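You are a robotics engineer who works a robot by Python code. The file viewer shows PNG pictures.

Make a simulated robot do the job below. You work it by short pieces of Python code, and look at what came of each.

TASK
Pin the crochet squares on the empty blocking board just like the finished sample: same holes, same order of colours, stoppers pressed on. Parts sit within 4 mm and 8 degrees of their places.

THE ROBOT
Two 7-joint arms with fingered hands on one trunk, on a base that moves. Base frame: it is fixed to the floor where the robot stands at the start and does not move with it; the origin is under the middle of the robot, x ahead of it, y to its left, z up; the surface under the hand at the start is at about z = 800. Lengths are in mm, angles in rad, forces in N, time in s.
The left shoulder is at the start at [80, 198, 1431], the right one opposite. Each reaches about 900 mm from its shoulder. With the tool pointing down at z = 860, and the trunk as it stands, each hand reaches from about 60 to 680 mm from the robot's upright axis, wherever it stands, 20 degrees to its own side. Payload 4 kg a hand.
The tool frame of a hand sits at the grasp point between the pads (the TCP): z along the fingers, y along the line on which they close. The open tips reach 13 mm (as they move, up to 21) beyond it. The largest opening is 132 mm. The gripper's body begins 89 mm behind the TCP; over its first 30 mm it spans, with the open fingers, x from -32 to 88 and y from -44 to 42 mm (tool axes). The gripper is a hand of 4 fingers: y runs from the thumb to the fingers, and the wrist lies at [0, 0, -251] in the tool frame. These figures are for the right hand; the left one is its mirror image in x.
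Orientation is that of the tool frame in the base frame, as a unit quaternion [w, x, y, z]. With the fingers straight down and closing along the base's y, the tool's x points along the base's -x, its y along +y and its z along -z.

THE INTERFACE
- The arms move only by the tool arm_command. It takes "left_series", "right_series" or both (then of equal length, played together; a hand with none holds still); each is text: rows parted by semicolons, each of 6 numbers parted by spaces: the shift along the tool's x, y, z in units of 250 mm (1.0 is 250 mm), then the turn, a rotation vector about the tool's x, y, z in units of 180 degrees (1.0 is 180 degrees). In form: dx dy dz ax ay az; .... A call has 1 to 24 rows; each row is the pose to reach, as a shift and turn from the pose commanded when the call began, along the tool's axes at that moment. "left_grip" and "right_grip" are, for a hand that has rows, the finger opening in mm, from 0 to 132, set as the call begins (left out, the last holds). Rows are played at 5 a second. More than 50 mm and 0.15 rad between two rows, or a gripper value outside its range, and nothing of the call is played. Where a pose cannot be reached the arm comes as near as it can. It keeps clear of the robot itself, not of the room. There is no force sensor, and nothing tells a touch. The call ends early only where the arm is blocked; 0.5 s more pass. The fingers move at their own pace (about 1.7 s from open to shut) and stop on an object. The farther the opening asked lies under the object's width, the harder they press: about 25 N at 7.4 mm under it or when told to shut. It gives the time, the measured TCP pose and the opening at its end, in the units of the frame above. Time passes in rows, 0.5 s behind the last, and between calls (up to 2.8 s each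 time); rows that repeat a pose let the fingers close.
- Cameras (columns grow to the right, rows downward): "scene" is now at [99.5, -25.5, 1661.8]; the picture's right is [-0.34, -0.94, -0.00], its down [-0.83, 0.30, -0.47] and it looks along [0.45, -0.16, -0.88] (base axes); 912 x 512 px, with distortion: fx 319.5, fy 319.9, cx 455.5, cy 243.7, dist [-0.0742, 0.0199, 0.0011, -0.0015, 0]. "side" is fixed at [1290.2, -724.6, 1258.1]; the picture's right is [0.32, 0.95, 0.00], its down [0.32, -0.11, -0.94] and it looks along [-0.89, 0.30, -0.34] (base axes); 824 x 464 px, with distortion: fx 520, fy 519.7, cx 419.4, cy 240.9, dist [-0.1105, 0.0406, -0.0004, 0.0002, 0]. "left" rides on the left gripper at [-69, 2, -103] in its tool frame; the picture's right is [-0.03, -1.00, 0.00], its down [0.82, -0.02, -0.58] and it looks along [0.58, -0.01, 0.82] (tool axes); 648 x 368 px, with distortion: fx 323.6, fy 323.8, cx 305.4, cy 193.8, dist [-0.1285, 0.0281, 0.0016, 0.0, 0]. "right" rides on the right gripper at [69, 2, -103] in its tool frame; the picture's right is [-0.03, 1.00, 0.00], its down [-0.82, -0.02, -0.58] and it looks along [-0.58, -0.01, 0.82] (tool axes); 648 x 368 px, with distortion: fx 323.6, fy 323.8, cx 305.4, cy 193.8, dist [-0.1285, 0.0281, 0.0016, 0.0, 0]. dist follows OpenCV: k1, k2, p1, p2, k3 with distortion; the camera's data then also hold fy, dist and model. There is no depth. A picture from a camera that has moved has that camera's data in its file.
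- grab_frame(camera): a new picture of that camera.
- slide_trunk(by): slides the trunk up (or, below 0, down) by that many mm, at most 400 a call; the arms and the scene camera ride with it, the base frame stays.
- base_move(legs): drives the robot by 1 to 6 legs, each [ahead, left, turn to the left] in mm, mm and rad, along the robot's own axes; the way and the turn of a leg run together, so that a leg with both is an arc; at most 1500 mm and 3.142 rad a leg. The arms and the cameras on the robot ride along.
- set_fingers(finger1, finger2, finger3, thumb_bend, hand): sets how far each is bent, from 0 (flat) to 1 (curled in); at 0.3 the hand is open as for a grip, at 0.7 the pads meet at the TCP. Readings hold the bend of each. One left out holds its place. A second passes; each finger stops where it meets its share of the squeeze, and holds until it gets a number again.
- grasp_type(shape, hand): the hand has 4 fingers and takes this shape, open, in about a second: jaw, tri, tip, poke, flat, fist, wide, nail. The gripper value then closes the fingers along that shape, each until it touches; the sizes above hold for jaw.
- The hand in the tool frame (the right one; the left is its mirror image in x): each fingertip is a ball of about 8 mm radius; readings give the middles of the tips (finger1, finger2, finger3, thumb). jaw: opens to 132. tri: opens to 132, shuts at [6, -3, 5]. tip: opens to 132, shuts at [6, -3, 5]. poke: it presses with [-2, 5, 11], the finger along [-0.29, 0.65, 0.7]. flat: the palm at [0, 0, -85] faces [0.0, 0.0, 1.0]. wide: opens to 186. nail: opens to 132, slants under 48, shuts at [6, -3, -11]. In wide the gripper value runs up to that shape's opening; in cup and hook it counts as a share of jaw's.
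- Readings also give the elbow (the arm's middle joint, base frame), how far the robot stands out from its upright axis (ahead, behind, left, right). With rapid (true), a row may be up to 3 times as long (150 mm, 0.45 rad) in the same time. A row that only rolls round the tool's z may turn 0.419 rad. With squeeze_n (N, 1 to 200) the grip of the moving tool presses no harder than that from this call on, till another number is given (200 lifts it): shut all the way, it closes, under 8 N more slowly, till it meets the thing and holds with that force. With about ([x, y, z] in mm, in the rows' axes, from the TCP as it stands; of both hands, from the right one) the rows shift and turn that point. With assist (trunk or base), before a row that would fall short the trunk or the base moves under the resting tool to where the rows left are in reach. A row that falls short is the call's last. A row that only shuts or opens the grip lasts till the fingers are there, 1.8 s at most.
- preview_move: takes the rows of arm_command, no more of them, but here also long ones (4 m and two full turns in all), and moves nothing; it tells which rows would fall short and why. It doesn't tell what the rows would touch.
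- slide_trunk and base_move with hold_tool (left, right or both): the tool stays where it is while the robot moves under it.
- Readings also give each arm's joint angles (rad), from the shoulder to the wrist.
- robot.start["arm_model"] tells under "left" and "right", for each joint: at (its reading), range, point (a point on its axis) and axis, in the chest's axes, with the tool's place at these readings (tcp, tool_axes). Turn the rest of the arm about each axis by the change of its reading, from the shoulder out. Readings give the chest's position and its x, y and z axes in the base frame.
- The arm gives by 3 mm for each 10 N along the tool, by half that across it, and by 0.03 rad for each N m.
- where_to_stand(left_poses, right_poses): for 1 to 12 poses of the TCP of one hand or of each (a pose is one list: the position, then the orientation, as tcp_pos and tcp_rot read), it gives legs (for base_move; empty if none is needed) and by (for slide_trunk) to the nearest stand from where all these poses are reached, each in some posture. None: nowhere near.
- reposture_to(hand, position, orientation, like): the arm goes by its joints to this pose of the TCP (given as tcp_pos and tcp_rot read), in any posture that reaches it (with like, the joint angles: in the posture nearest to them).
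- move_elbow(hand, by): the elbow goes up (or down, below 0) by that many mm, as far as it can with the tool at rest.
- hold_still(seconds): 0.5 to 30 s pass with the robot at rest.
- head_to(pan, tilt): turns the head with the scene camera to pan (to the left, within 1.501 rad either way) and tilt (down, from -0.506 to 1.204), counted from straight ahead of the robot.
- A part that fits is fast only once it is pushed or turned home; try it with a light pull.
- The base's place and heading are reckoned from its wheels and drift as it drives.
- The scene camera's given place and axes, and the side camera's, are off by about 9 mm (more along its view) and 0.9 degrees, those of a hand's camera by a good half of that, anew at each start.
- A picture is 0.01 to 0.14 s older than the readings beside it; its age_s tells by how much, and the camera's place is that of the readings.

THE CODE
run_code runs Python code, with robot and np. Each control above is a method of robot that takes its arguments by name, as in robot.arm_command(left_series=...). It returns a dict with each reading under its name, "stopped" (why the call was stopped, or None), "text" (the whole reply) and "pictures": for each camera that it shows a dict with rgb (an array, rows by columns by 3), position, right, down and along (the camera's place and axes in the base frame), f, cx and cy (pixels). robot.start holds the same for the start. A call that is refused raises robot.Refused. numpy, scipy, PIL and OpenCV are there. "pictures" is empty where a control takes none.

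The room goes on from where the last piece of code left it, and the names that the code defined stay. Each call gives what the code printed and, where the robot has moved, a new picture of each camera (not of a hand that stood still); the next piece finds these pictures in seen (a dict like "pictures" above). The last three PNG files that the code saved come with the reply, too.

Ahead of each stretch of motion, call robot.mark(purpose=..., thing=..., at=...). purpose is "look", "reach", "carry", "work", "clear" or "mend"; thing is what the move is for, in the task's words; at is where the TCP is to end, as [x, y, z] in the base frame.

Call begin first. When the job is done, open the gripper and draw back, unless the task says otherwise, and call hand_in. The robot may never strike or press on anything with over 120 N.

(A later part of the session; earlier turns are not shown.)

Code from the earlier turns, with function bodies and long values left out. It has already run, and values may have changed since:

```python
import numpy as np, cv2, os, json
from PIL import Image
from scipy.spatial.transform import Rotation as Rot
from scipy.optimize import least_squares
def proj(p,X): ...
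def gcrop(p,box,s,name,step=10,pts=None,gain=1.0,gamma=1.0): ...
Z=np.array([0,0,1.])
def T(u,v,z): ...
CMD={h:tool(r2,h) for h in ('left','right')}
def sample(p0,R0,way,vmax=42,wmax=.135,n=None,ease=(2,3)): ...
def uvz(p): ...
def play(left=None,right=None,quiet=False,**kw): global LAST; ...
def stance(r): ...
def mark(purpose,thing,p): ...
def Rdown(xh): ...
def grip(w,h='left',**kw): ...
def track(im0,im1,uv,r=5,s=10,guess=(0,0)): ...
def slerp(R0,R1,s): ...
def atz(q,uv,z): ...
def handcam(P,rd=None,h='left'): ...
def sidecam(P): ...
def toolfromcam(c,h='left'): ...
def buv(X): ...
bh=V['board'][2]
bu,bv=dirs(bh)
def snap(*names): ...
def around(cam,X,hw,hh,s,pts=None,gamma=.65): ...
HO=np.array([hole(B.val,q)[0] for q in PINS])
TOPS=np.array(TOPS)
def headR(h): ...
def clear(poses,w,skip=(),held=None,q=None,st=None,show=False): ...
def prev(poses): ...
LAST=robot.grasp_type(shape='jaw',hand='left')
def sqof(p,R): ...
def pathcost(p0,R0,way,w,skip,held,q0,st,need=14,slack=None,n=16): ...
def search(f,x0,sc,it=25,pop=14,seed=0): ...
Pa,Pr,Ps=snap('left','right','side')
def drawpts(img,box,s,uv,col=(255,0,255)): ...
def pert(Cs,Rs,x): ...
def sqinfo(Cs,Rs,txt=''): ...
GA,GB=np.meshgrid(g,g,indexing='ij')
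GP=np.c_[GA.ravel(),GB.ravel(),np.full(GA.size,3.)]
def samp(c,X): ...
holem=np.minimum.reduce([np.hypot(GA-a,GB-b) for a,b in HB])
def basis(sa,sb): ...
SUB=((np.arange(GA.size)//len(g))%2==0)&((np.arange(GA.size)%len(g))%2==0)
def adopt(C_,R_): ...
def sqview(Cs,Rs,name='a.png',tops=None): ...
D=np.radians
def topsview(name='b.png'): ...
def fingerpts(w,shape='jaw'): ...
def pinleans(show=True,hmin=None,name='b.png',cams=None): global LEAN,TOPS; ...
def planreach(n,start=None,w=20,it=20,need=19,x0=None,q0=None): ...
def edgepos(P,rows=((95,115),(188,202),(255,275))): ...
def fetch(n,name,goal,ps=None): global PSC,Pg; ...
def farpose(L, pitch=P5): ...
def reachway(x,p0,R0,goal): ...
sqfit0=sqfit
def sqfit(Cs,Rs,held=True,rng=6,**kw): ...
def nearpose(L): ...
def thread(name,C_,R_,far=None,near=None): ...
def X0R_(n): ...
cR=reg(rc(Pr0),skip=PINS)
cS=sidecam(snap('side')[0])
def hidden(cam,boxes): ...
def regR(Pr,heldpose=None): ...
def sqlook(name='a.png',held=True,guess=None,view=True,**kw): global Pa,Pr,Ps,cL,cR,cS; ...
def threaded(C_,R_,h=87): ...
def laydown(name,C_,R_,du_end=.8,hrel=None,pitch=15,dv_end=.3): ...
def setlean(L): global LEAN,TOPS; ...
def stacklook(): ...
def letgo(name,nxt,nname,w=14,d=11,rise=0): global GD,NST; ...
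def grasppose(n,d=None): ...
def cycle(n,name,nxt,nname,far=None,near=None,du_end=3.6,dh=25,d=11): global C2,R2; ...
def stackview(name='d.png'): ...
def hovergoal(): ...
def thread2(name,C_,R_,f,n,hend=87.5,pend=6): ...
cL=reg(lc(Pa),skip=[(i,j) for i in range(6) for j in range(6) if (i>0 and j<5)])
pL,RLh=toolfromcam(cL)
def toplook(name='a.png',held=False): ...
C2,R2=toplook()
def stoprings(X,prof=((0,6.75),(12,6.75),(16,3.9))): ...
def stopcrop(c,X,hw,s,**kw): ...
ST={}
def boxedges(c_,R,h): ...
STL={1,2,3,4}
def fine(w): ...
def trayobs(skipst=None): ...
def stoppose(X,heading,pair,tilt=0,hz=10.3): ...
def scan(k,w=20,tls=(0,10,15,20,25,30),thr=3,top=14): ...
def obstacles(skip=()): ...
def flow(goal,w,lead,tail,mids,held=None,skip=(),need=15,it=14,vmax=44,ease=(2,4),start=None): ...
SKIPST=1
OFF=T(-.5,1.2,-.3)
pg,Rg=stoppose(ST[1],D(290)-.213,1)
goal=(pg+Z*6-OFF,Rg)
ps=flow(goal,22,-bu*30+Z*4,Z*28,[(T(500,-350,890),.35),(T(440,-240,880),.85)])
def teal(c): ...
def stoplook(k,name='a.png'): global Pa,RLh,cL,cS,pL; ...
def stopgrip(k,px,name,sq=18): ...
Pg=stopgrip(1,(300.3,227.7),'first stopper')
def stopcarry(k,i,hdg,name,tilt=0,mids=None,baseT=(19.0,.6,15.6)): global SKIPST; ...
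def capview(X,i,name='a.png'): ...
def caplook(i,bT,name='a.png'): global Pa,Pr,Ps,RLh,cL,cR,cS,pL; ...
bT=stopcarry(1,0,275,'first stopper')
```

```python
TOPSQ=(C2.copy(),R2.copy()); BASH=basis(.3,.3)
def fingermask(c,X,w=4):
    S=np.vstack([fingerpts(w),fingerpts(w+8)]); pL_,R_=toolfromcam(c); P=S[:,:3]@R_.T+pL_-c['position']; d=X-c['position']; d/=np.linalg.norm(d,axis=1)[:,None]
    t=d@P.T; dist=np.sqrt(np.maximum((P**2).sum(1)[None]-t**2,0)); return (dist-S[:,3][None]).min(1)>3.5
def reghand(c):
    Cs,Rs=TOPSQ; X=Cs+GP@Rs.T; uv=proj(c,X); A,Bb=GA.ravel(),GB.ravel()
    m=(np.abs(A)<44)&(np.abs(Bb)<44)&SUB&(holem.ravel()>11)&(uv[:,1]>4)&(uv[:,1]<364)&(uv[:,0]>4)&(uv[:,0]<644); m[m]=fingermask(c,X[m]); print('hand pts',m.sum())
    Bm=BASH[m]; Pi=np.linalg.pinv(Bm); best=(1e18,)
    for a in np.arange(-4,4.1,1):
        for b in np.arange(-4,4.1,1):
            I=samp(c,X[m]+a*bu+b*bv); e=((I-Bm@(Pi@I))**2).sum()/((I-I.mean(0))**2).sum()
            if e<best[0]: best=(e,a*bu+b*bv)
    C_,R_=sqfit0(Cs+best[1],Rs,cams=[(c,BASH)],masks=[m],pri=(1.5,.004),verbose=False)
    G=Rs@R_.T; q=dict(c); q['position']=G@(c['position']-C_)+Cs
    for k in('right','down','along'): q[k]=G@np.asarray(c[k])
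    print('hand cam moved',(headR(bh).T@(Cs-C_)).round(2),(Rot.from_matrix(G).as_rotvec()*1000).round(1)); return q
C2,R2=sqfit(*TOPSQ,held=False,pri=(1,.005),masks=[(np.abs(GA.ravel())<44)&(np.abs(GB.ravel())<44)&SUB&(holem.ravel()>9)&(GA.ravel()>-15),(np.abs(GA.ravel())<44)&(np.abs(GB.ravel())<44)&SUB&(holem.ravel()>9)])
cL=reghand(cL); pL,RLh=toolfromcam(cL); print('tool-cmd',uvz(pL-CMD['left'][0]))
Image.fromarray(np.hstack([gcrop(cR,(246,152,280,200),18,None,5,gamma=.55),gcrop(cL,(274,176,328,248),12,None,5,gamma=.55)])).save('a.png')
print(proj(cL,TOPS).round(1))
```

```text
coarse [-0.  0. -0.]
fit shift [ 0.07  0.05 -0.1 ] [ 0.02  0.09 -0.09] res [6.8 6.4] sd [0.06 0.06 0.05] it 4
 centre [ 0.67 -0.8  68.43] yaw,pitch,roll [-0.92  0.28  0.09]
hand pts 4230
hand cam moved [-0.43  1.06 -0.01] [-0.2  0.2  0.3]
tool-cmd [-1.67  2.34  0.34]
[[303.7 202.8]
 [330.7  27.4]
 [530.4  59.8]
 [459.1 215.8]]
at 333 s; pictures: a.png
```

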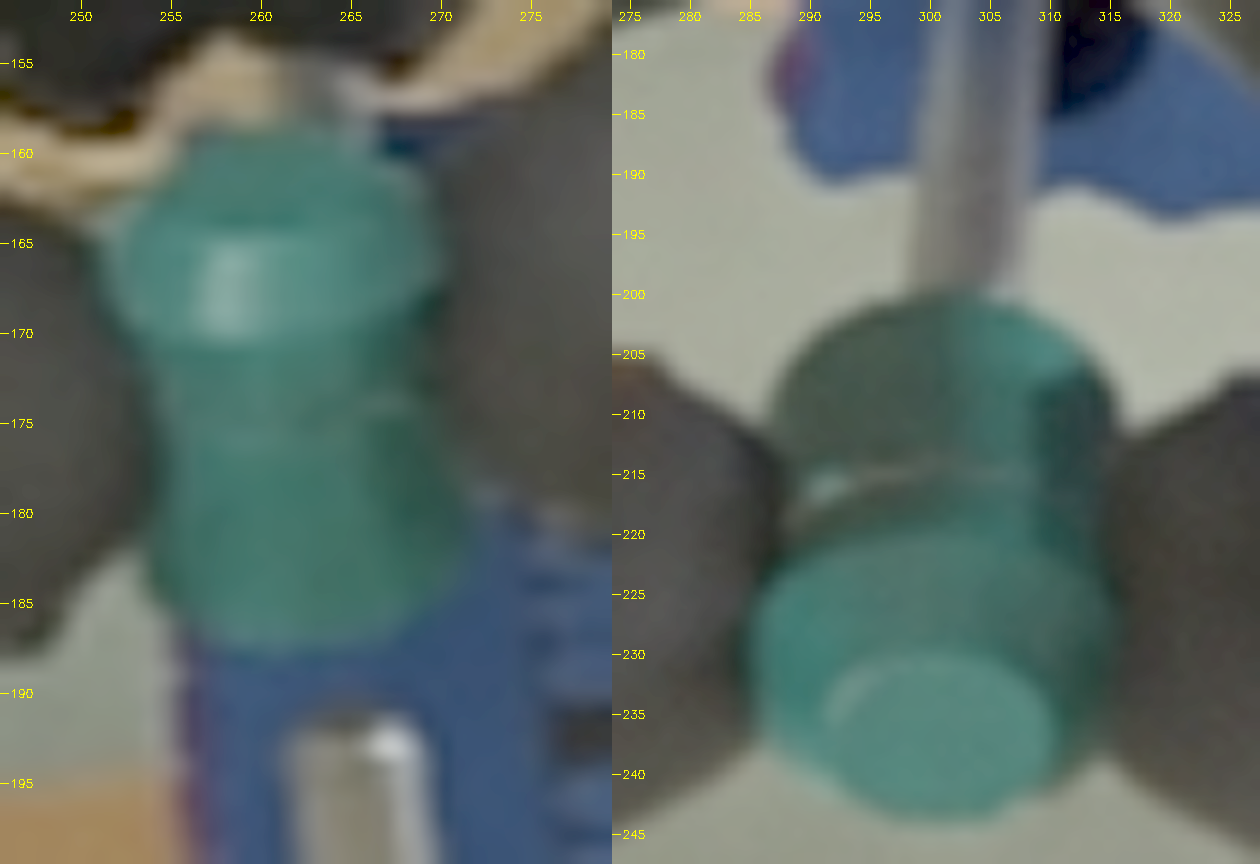

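```python
def capfit(i,Rtop,Rbase,Ltop,Lbase,pinR=None,pinL=None,pinS=None,X0=None):
    # Rbase: (mid x, lowest y) of the base ring in the observer; Lbase: (mid x, highest y) in the hand camera
    def f(x):
        ax=np.array([x[3],x[4],1.]); ax/=np.linalg.norm(ax); e1=np.cross([0,1,0],ax); e1/=np.linalg.norm(e1); e2=np.cross(ax,e1); ring=x[:3]+6.75*(np.outer(np.cos(an2),e1)+np.outer(np.sin(an2),e2))
        a=proj(cR,ring); b=proj(cL,ring); top=x[:3]+ax*16
        return np.r_[(proj(cR,top)[0]-Rtop)/.4,((a[:,0].min()+a[:,0].max())/2-Rbase[0])/.4,(a[:,1].max()-Rbase[1])/.35,(proj(cL,top)[0]-Ltop)/.4,((b[:,0].min()+b[:,0].max())/2-Lbase[0])/.4,(b[:,1].min()-Lbase[1])/.35,x[3:]/.03]
    s=least_squares(f,np.r_[X0,0,0],x_scale=[1,1,1,.05,.05]); X=s.x[:3]
    print('base',(buv(X)-buv(HO[i])).round(2),'tilt deg',np.degrees(headR(bh).T@np.r_[s.x[3:],0])[:2].round(1),'res',s.fun.round(1))
    if pinR is not None:
        def g_(L):
            t=HO[i]+L@np.array([bu,bv])+Z*95; o=[(proj(cR,t)[0,0]-pinR)/.3]
            if pinL is not None:
                uv=proj(cL,np.array([HO[i]+(t-HO[i])*.8,t])); o.append((np.interp(pinL[1],[uv[0,1]-50,uv[1,1]+50],[uv[0,0]-50*(uv[1,0]-uv[0,0])/(uv[1,1]-uv[0,1]),uv[1,0]+50*(uv[1,0]-uv[0,0])/(uv[1,1]-uv[0,1])])-pinL[0])/.5)
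            if pinS is not None: o.append((proj(cS,t)[0,0]-pinS)/.3)
            return np.r_[o,(L-LEAN[i])/1.5]
        s2=least_squares(g_,LEAN[i]); print('pin lean',s2.x.round(2),s2.fun.round(1)); L=LEAN.copy(); L[i]=s2.x; setlean(L)
    return X
an2=np.linspace(0,2*np.pi,90)
X=capfit(0,(260.4,161.5),(262.5,187.8),(300.7,236.5),(301.2,199.8),pinR=265.3,pinL=(303.2,199),pinS=348.5,X0=pL+RLh@bT)
print('in tool',RLh.T@(X-pL))
```

```text
base [ -3.66   1.44 103.37] tilt deg [ 0.6 -0. ] res [-0.6  1.8 -0.3 -1.6  0.3 -0.4  0.2  0.5  0.3 -0.1]
pin lean [-2.72  0.48] [-0.9  1.1 -0.2 -0.1 -0. ]
in tool [19.05  0.37 14.44]
at 333 s; pictures: none, as the robot has not moved
```

```python
def caplook2(i,bT,name='a.png'):
    global cR,cS,cL,Pa,Pr,Ps,pL,RLh
    Pa,Pr,Ps=snap('left','right','side'); cR=regR(Pr); cS=sidecam(Ps); cL=reghand(handcam(Pa,LAST)[0]); pL,RLh=toolfromcam(cL); X=pL+RLh@bT
    print('base',(buv(X)-buv(HO[i])).round(2),'pin',LEAN[i].round(2)); capview(X,i,name); return X
def capmove(i,X,h,name):
    p,R=CMD['left']; d=HO[i]+LEAN[i]@np.array([bu,bv])+Z*h-X; mark('carry',name,p+d); play(left=[(p+d*[1,1,.55],R),(p+d,R)])
bT=RLh.T@(X-pL); capmove(0,X,96.8,'first stopper'); X=caplook2(0,bT)
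```

```text
t=333.8 left uvz [ 616.6 -437.9  931.3] err [-0.1  0.   0.3] [-4. -2. -1.] w 3.9 q [-0.55, 0.663, 0.061, 1.168, 2.224, 2.414, -0.389] chest 1355.7
reg n 10 rms 0.1 d [ 0.9 -0.2  0.5] [-1.1 -1.3  1.2]
hand pts 4125
hand cam moved [-1.01  1.09 -0.38] [-0.   0.2  0.8]
base [-1.8   0.42 96.06] pin [-2.72  0.48]
at 334 s; pictures: scene, left, side, a.png
```

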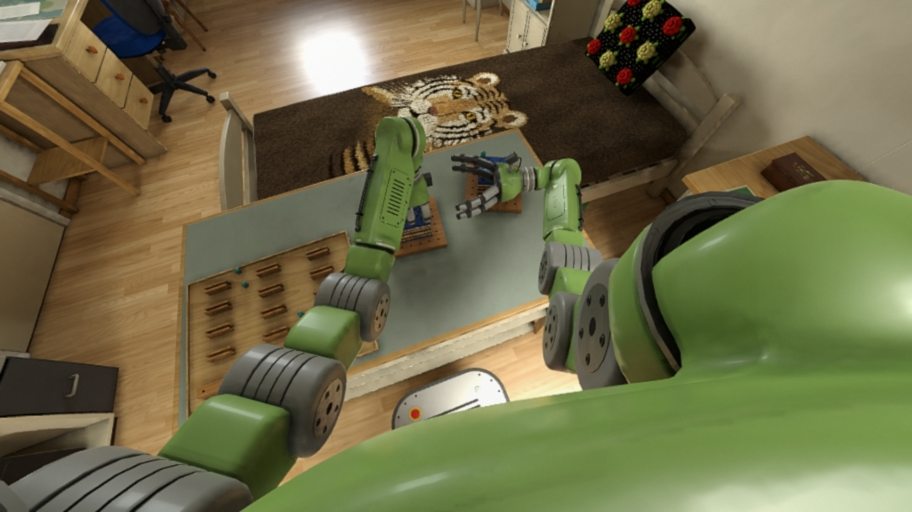

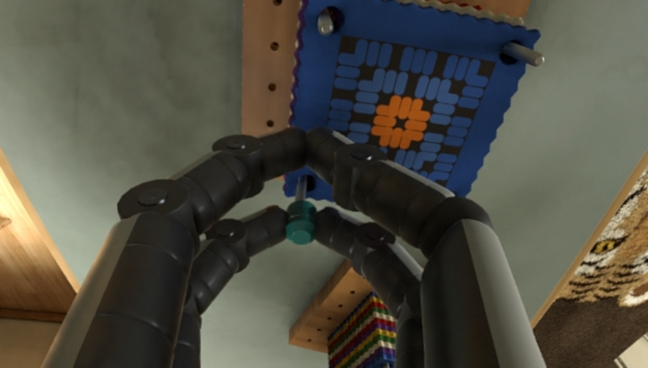

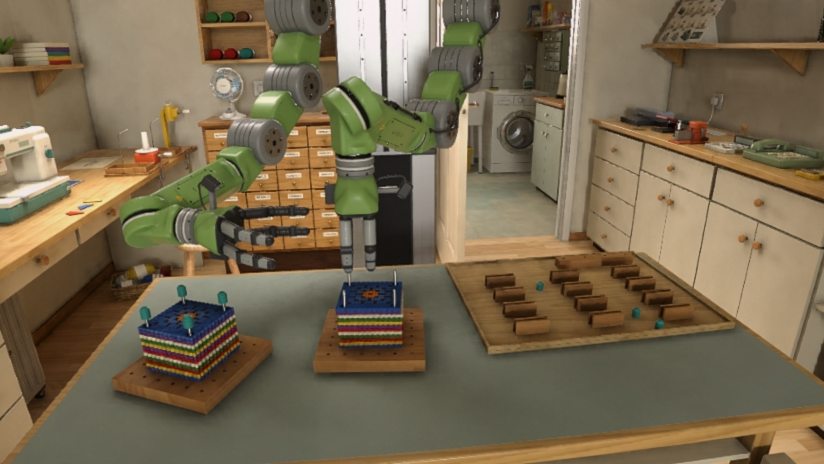

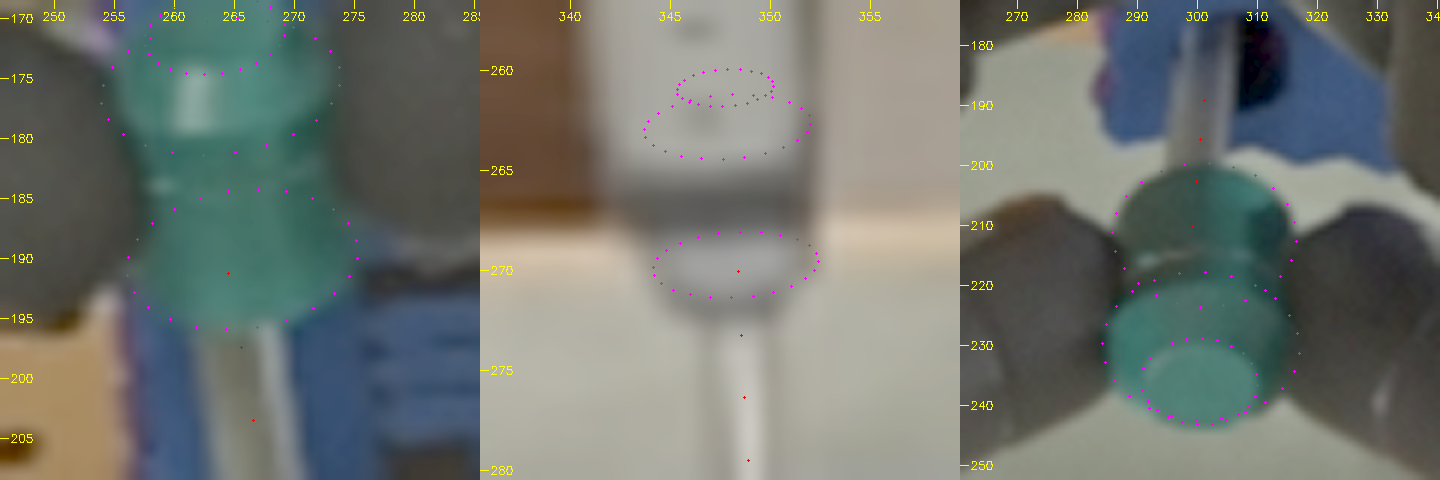

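```python
def capenter(i,X,bT,name,gain=.9):
    p,R=CMD['left']; d=(HO[i]+LEAN[i]@np.array([bu,bv])-X)*[1,1,0]*gain; h0=(X-HO[i])[2]-95; P0=Pa
    mark('work',name,p+d-Z*(h0+10)); play(left=[(p+d-Z*z,R) for z in (0,h0+.5,h0+3,h0+5.5)])
    X=caplook2(i,bT); u1,sc=track(P0['rgb'],Pa['rgb'],(301,233),9,8); print('moved in hand',(u1-(301,233)).round(1),round(sc,2)); return X,np.abs(u1-(301,233)).max()
X,mv=capenter(0,X,bT,'first stopper')
```

```text
t=335.1 left uvz [ 617.1 -436.4  923.1] err [ 1.2  1.3 -1.4] [-3. -0. -1.] w 3.9 q [-0.548, 0.661, 0.047, 1.164, 2.246, 2.382, -0.367] chest 1355.7
reg n 10 rms 0.12 d [ 0.8 -0.2  0.5] [-1.  -1.3  1.1]
hand pts 3902
hand cam moved [-1.39  1.21  0.03] [-0.4 -0.1  1. ]
base [-2.29  1.01 88.73] pin [-2.72  0.48]
moved in hand [ 0.  -0.1] 0.99
at 335 s; pictures: scene, left, side, a.png
```

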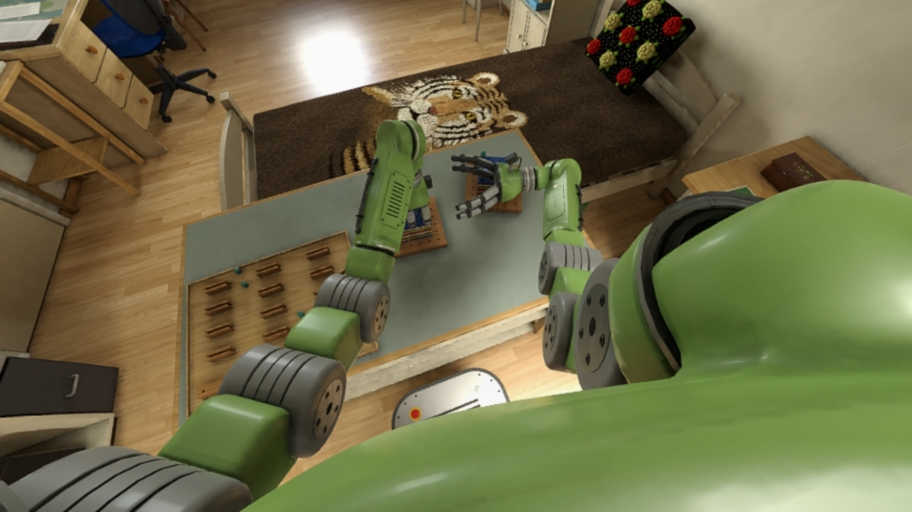

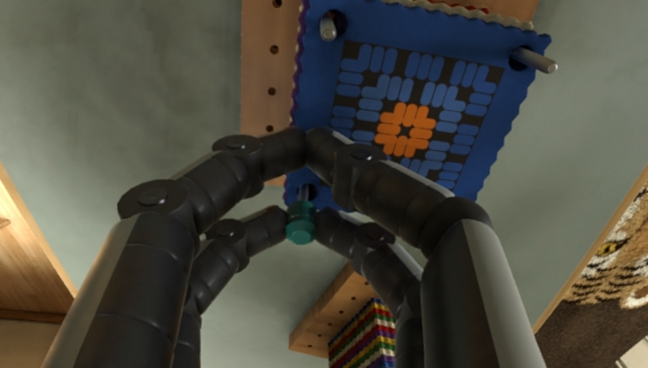

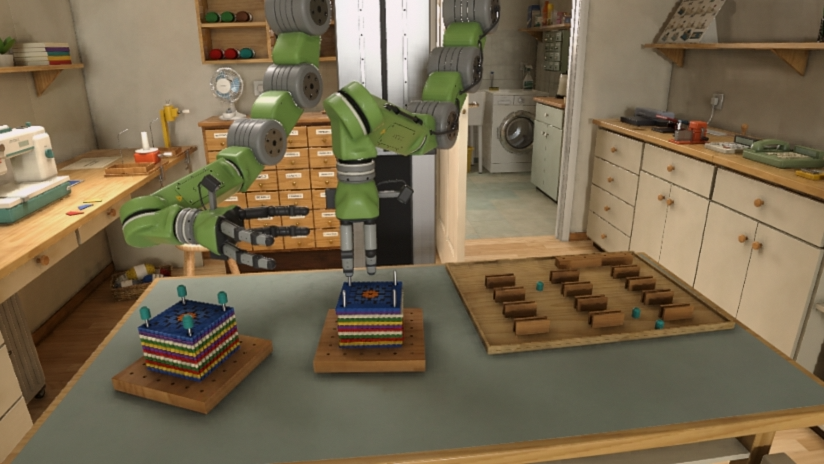

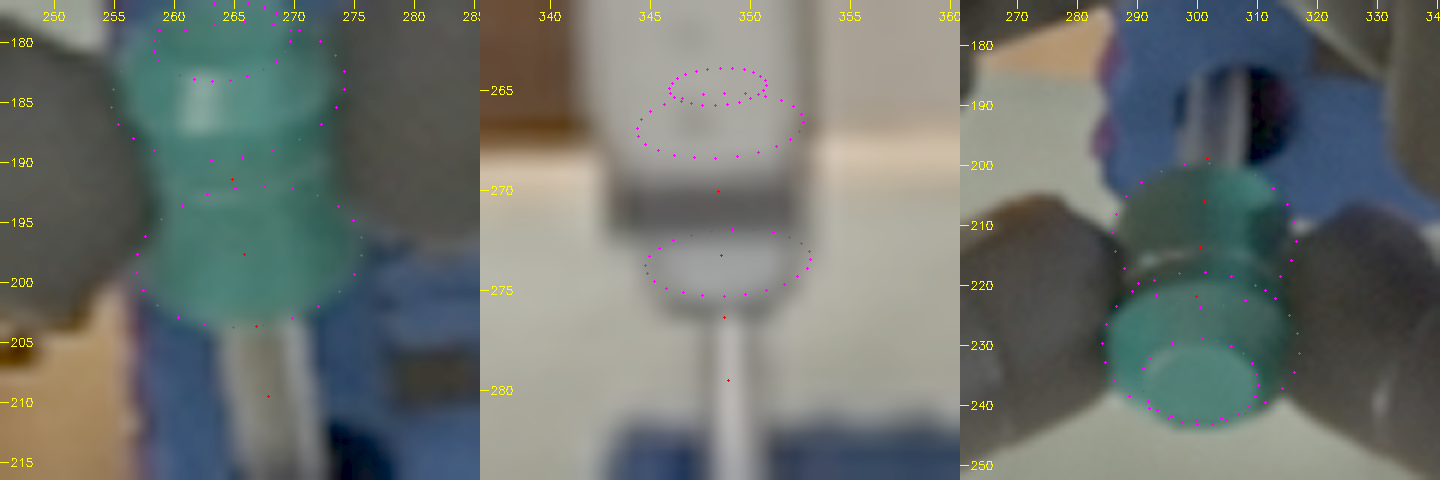

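```python
def cappress(i,X,bT,name,over=3.5,to=(0,0)):
    p,R=CMD['left']; d=(HO[i]+np.array(to)@np.array([bu,bv])-X)*[1,1,0]; h0=(X-HO[i])[2]-84.7; P0=Pa
    mark('work',name,p+d-Z*(h0+over)); r=play(left=[(p+d*f-Z*z,R) for f,z in ((.7,h0*.4),(1,h0),(1,h0+over*.6),(1,h0+over))]); print(r['left_fingertips'])
    L=LEAN.copy(); L[i]=to; setlean(L)
    X=caplook2(i,bT); u1,sc=track(P0['rgb'],Pa['rgb'],(301,233),9,12); print('moved in hand',(u1-(301,233)).round(1),round(sc,2)); return X
X=cappress(0,X,bT,'first stopper')
```

```text
t=336.2 left uvz [ 618.4 -438.1  917.7] err [0.3 0.9 0.8] [-7. -5. -1.] w 4.0 q [-0.55, 0.679, 0.03, 1.145, 2.281, 2.337, -0.333] chest 1356.4
[[-17.6, 3.8, 4.1], [17.9, 12.7, 4.0], [18.4, -10.3, 3.7], [-18.9, -6.0, 4.3]]
reg n 7 rms 0.045 d [ 0.8 -0.3  0.7] [-0.8 -1.1  1.2]
hand pts 3892
hand cam moved [-0.34  0.5   0.33] [-0.3 -0.1  0.5]
base [ 0.45 -1.09 83.99] pin [0. 0.]
moved in hand [0.1 2.2] 0.96
at 336 s; pictures: scene, left, side, a.png
```

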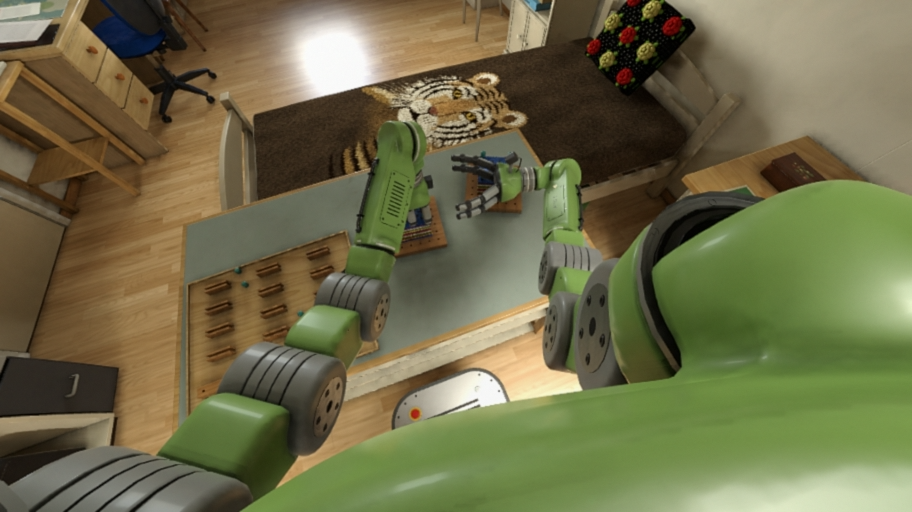

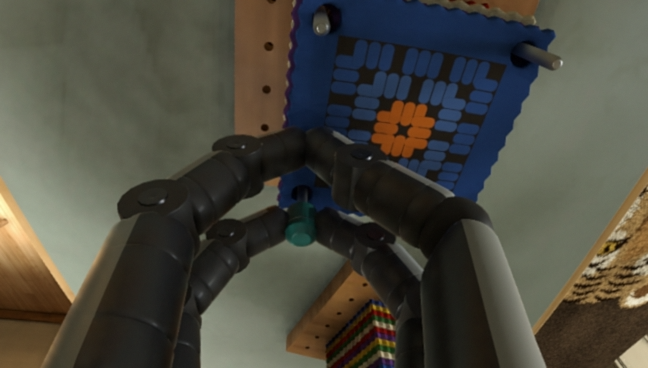

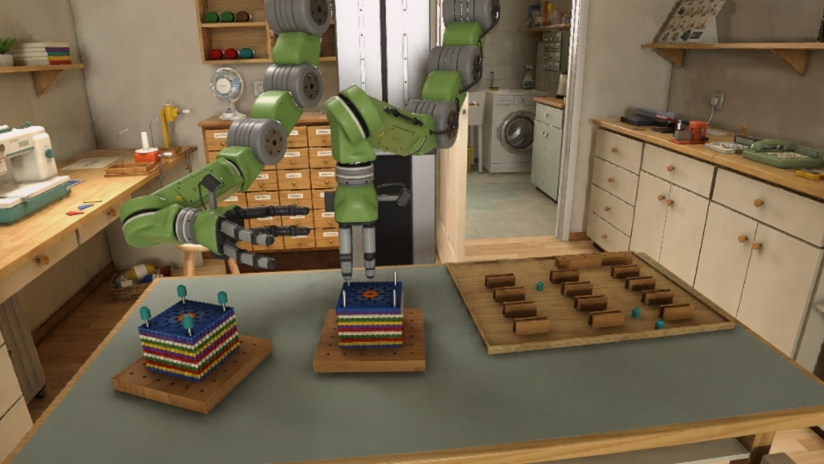

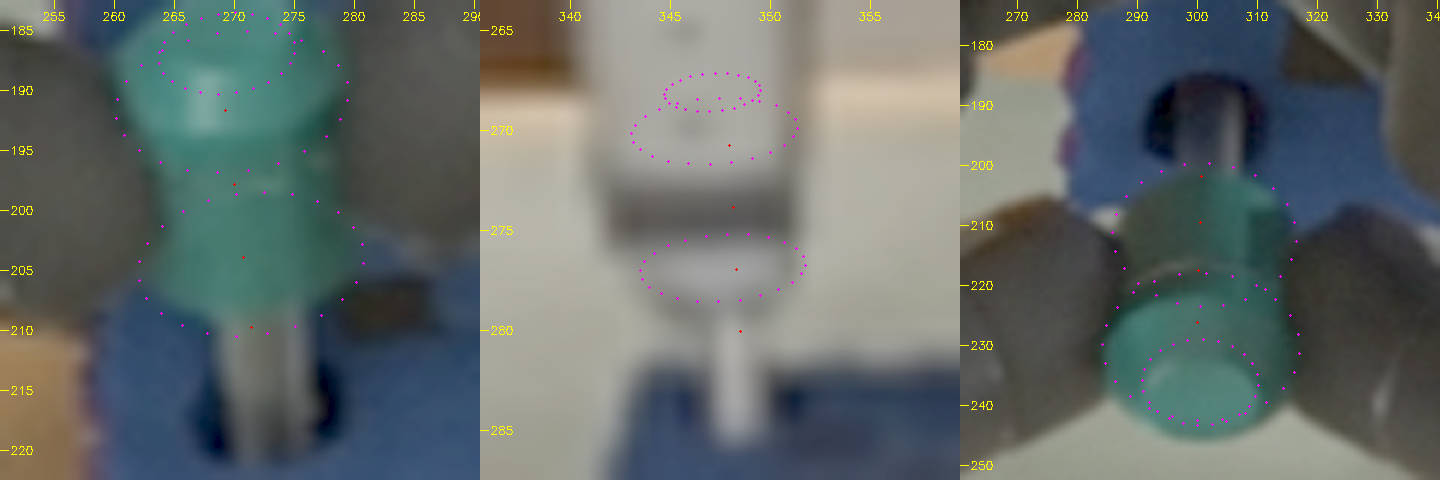

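```python
p,R=CMD['left']; PRESS=(p.copy(),R); P0=Pa
mark('work','first stopper',p+Z*15.5); play(left=[(p+Z*z,R) for z in (3,6)])
X=caplook2(0,bT); u1,sc=track(P0['rgb'],Pa['rgb'],(301,235),9,12); print('moved in hand',(u1-(301,235)).round(1),round(sc,2))
if (X-HO[0])[2]>86.2:
    play(left=[(p+Z*z,R) for z in (10,13.5,15.5)])
    X=caplook2(0,bT); u1,sc=track(P0['rgb'],Pa['rgb'],(301,235),9,12); print('moved in hand',(u1-(301,235)).round(1),round(sc,2))
```

```text
t=336.9 left uvz [ 617.3 -438.4  922.5] err [-0.7  0.6 -0.4] [-4. -2. -1.] w 4.0 q [-0.55, 0.672, 0.042, 1.152, 2.258, 2.365, -0.354] chest 1354.8
reg n 10 rms 0.1625 d [ 0.7 -0.2  0.7] [-0.9 -1.8  1.3]
hand pts 4004
hand cam moved [-0.42  1.6  -0.09] [-0.1 -0.2 -0.1]
base [-0.04 -0.15 87.73] pin [0. 0.]
moved in hand [ 0.3 -1.2] 0.96
t=337.8 left uvz [ 617.8 -436.8  931.6] err [-0.3  2.2 -0.8] [-4. -2. -1.] w 4.0 q [-0.548, 0.667, 0.063, 1.162, 2.225, 2.41, -0.387] chest 1354.9
reg n 11 rms 0.125 d [ 0.8 -0.3  0.4] [-1.  -1.2  1.2]
hand pts 4051
hand cam moved [ 0.09  0.02 -0.14] [-0.1 -0.1 -0.5]
base [-0.31  0.5  97.  ] pin [0. 0.]
moved in hand [ 0.3 -1.2] 0.96
at 338 s; pictures: scene, left, side, a.png
```

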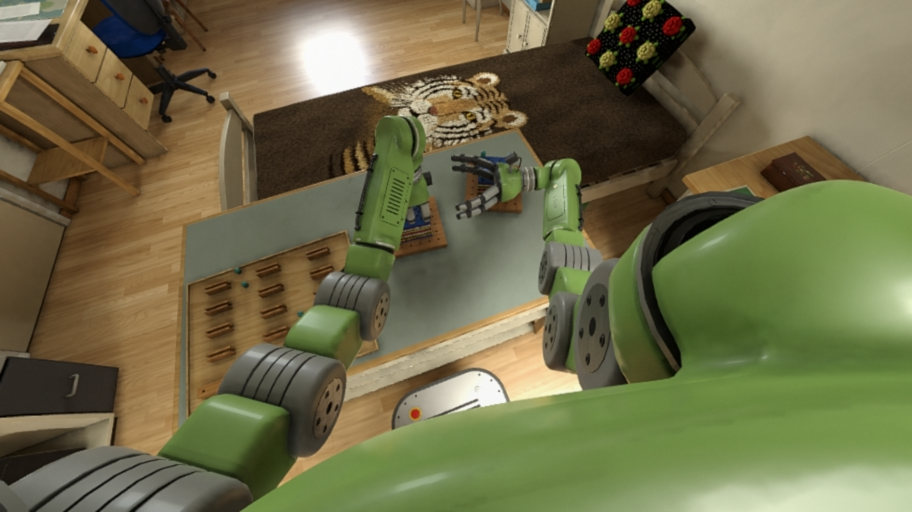

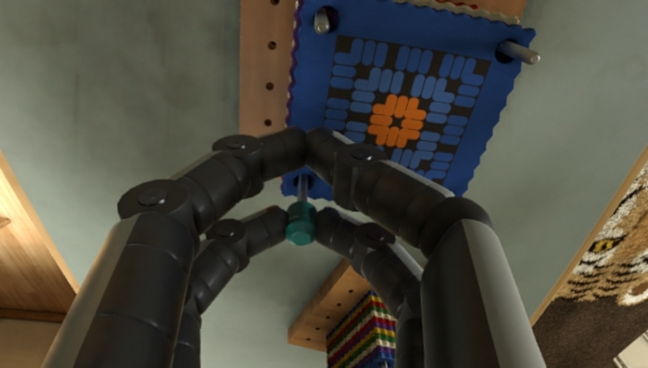

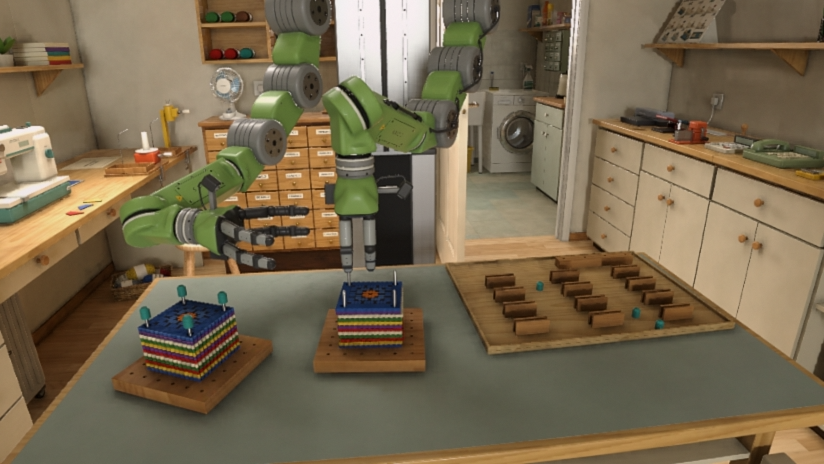

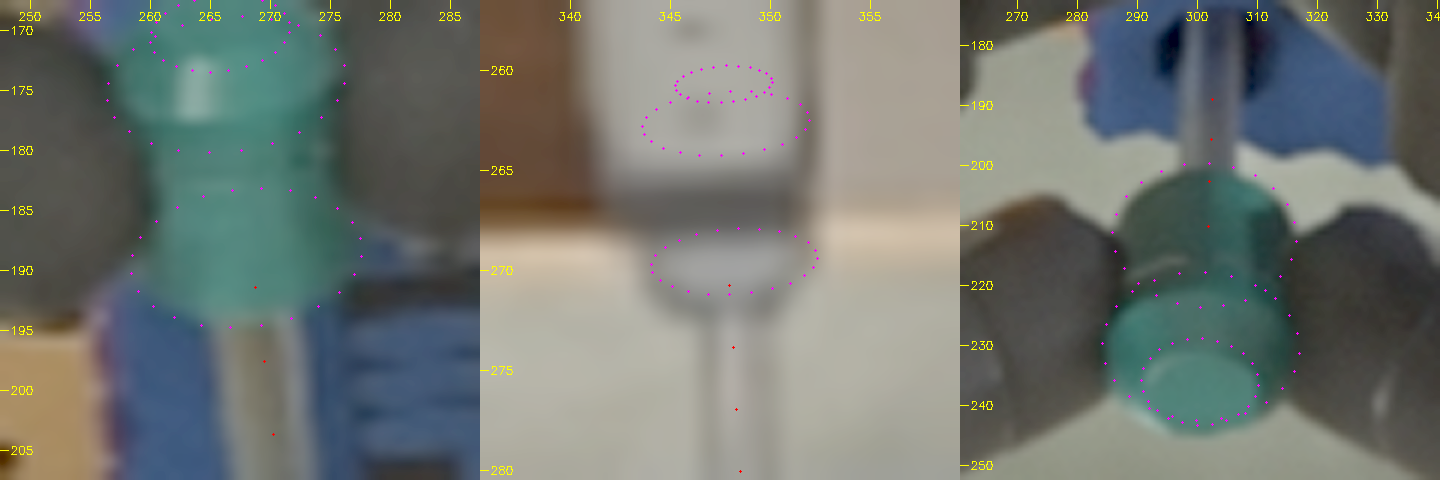

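```python
import inspect
print(uvz(CMD['left'][0]),uvz(PRESS[0]), bT, X, buv(X))
```

```text
[ 618.07 -438.99  932.42] [ 618.07 -438.99  916.92] [19.05  0.37 14.44] [ 506.69 -574.97  917.18] [-39.3  -38.49 917.18]
at 338 s; pictures: none, as the robot has not moved
```

```python
X=caplook2(0,bT)
Image.fromarray(Pr['rgb']).resize((1296,736),Image.BICUBIC).save('b.png')
u=proj(cR,X)[0]; print(u)
Image.fromarray(np.hstack([around(cR,HO[0]+Z*90,22,26,16,gamma=.6),around(cR,HO[1]+Z*90,22,26,16,gamma=.6)])).save('c.png')
```

```text
reg n 11 rms 0.1125 d [ 0.9 -0.3  0.4] [-1.  -1.2  1.2]
hand pts 4051
hand cam moved [ 0.11  0.02 -0.19] [-0.2 -0.1 -0.6]
base [-0.29  0.5  96.95] pin [0. 0.]
[268.07 188.9 ]
at 338 s; pictures: a.png, b.png, c.png
```

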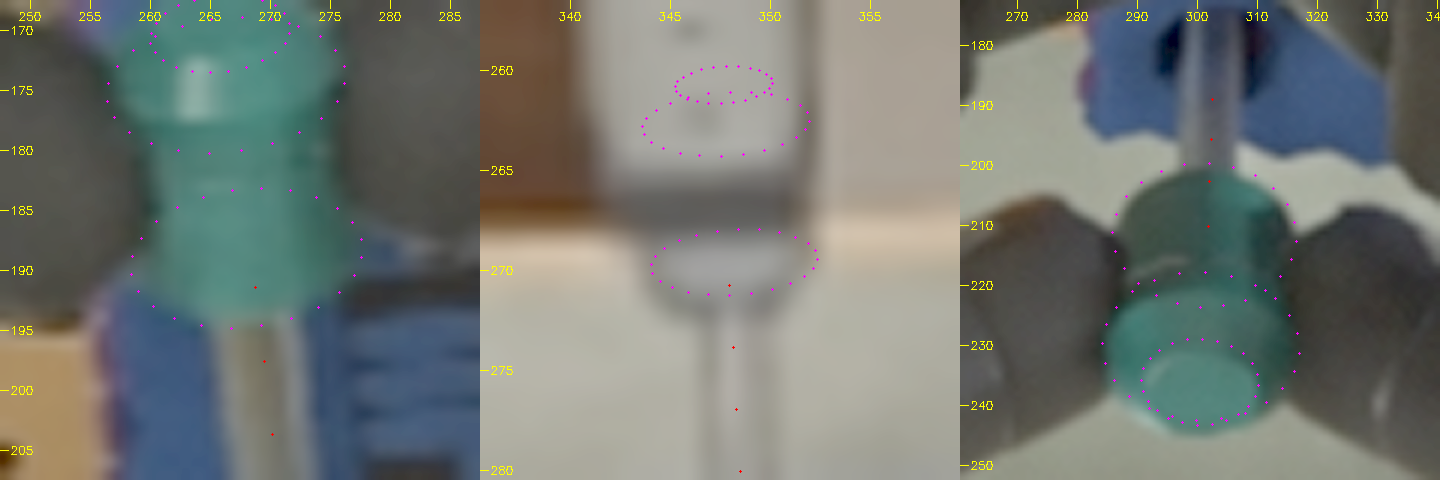

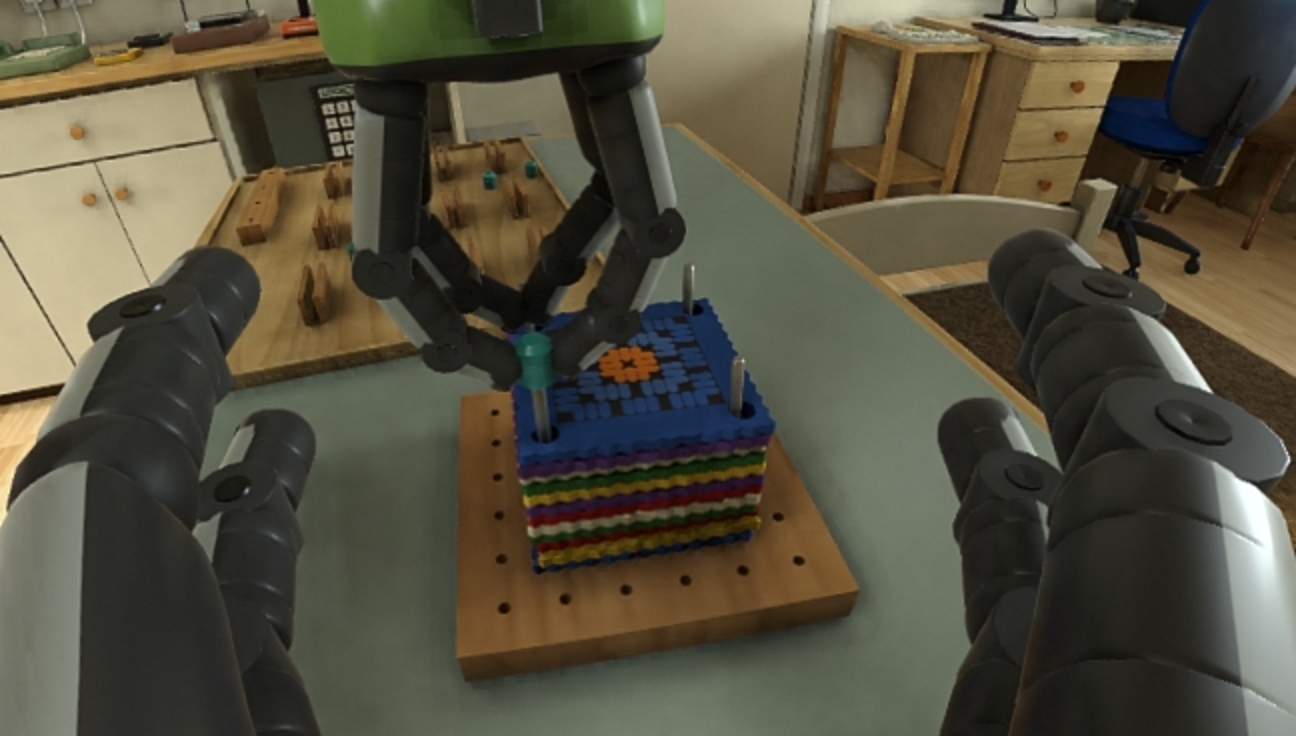

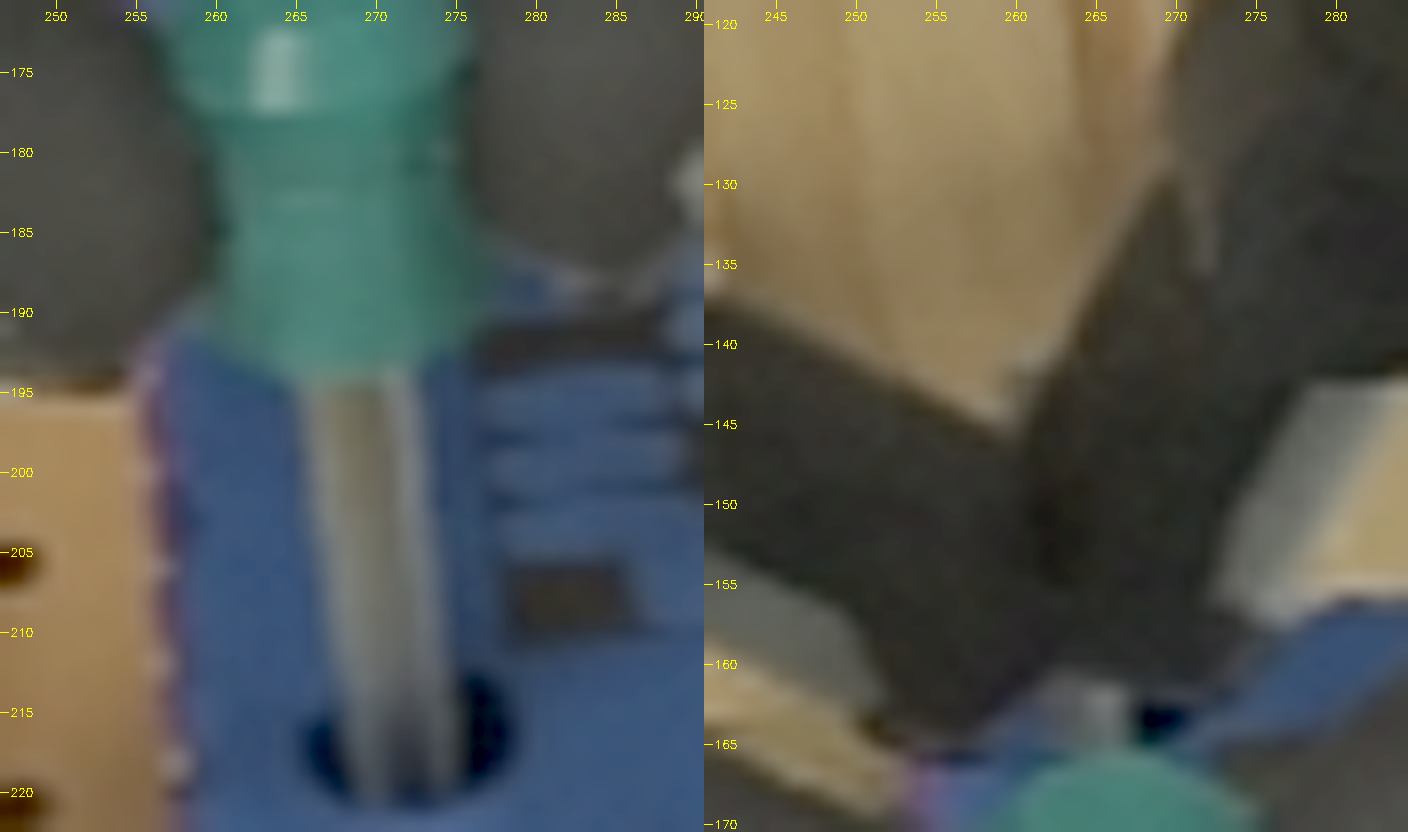

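```python
print(cR['position'] if 'position' in cR else cR.keys())
d=HO[0]+Z*95-np.array(cR['position']); print('elev',np.degrees(np.arctan2(-d[2],np.hypot(*d[:2]))),np.linalg.norm(d))
fr=[snap('right')[0]['rgb'].astype(float) for _ in range(6)]; av=dict(cR); av['rgb']=np.mean(fr,0).round().astype(np.uint8)
ims=[]
for i in (0,3,2):
    tp=HO[i]+LEAN[i]@np.array([bu,bv])+Z*95
    ims.append(around(av,tp-Z*3,12,14,20,pts=np.array([tp-Z*k for k in (0,2,4,6)]),gamma=.8))
Image.fromarray(np.hstack(ims)).save('c.png')
```

```text
[ 447.99 -752.47 1055.47]
elev 36.95563809900816 233.34158814135657
at 338 s; pictures: c.png
```

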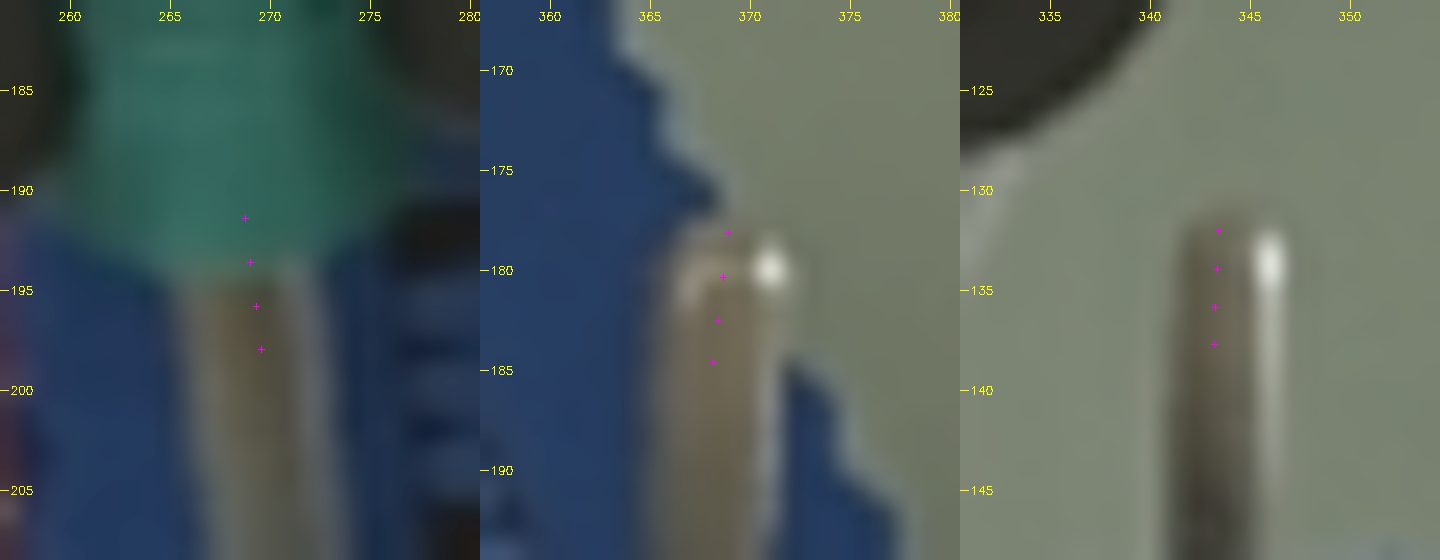

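```python
P0=av
p,R=CMD['left']; UP=(p.copy(),R)
mark('work','stopper (pull test)',p+bu*2.8); play(left=[(p+bu*2.8,R)])
X=caplook2(0,bT)
fr=[snap('right')[0]['rgb'].astype(float) for _ in range(4)]; av=dict(cR); av['rgb']=np.mean(fr,0).round().astype(np.uint8)
tp=HO[0]+Z*95
Image.fromarray(np.hstack([around(c,tp-Z*6,18,24,16,pts=np.array([tp-Z*k for k in (0,2,4,6,12,20)]),gamma=.7) for c in (P0,av)])).save('c.png')
```

```text
t=338.2 left uvz [ 619.6 -436.4  930.3] err [-1.3  2.9 -2.1] [-6. -1. -1.] w 4.0 q [-0.545, 0.677, 0.058, 1.148, 2.234, 2.4, -0.384] chest 1354.9
reg n 11 rms 0.1325 d [ 0.7 -0.2  0.3] [-1.2 -1.1  1.1]
hand pts 4041
hand cam moved [0.44 1.25 0.48] [-0.1 -0.2 -0.1]
base [ 2.24  1.37 96.61] pin [0. 0.]
at 338 s; pictures: scene, side, a.png, c.png
```

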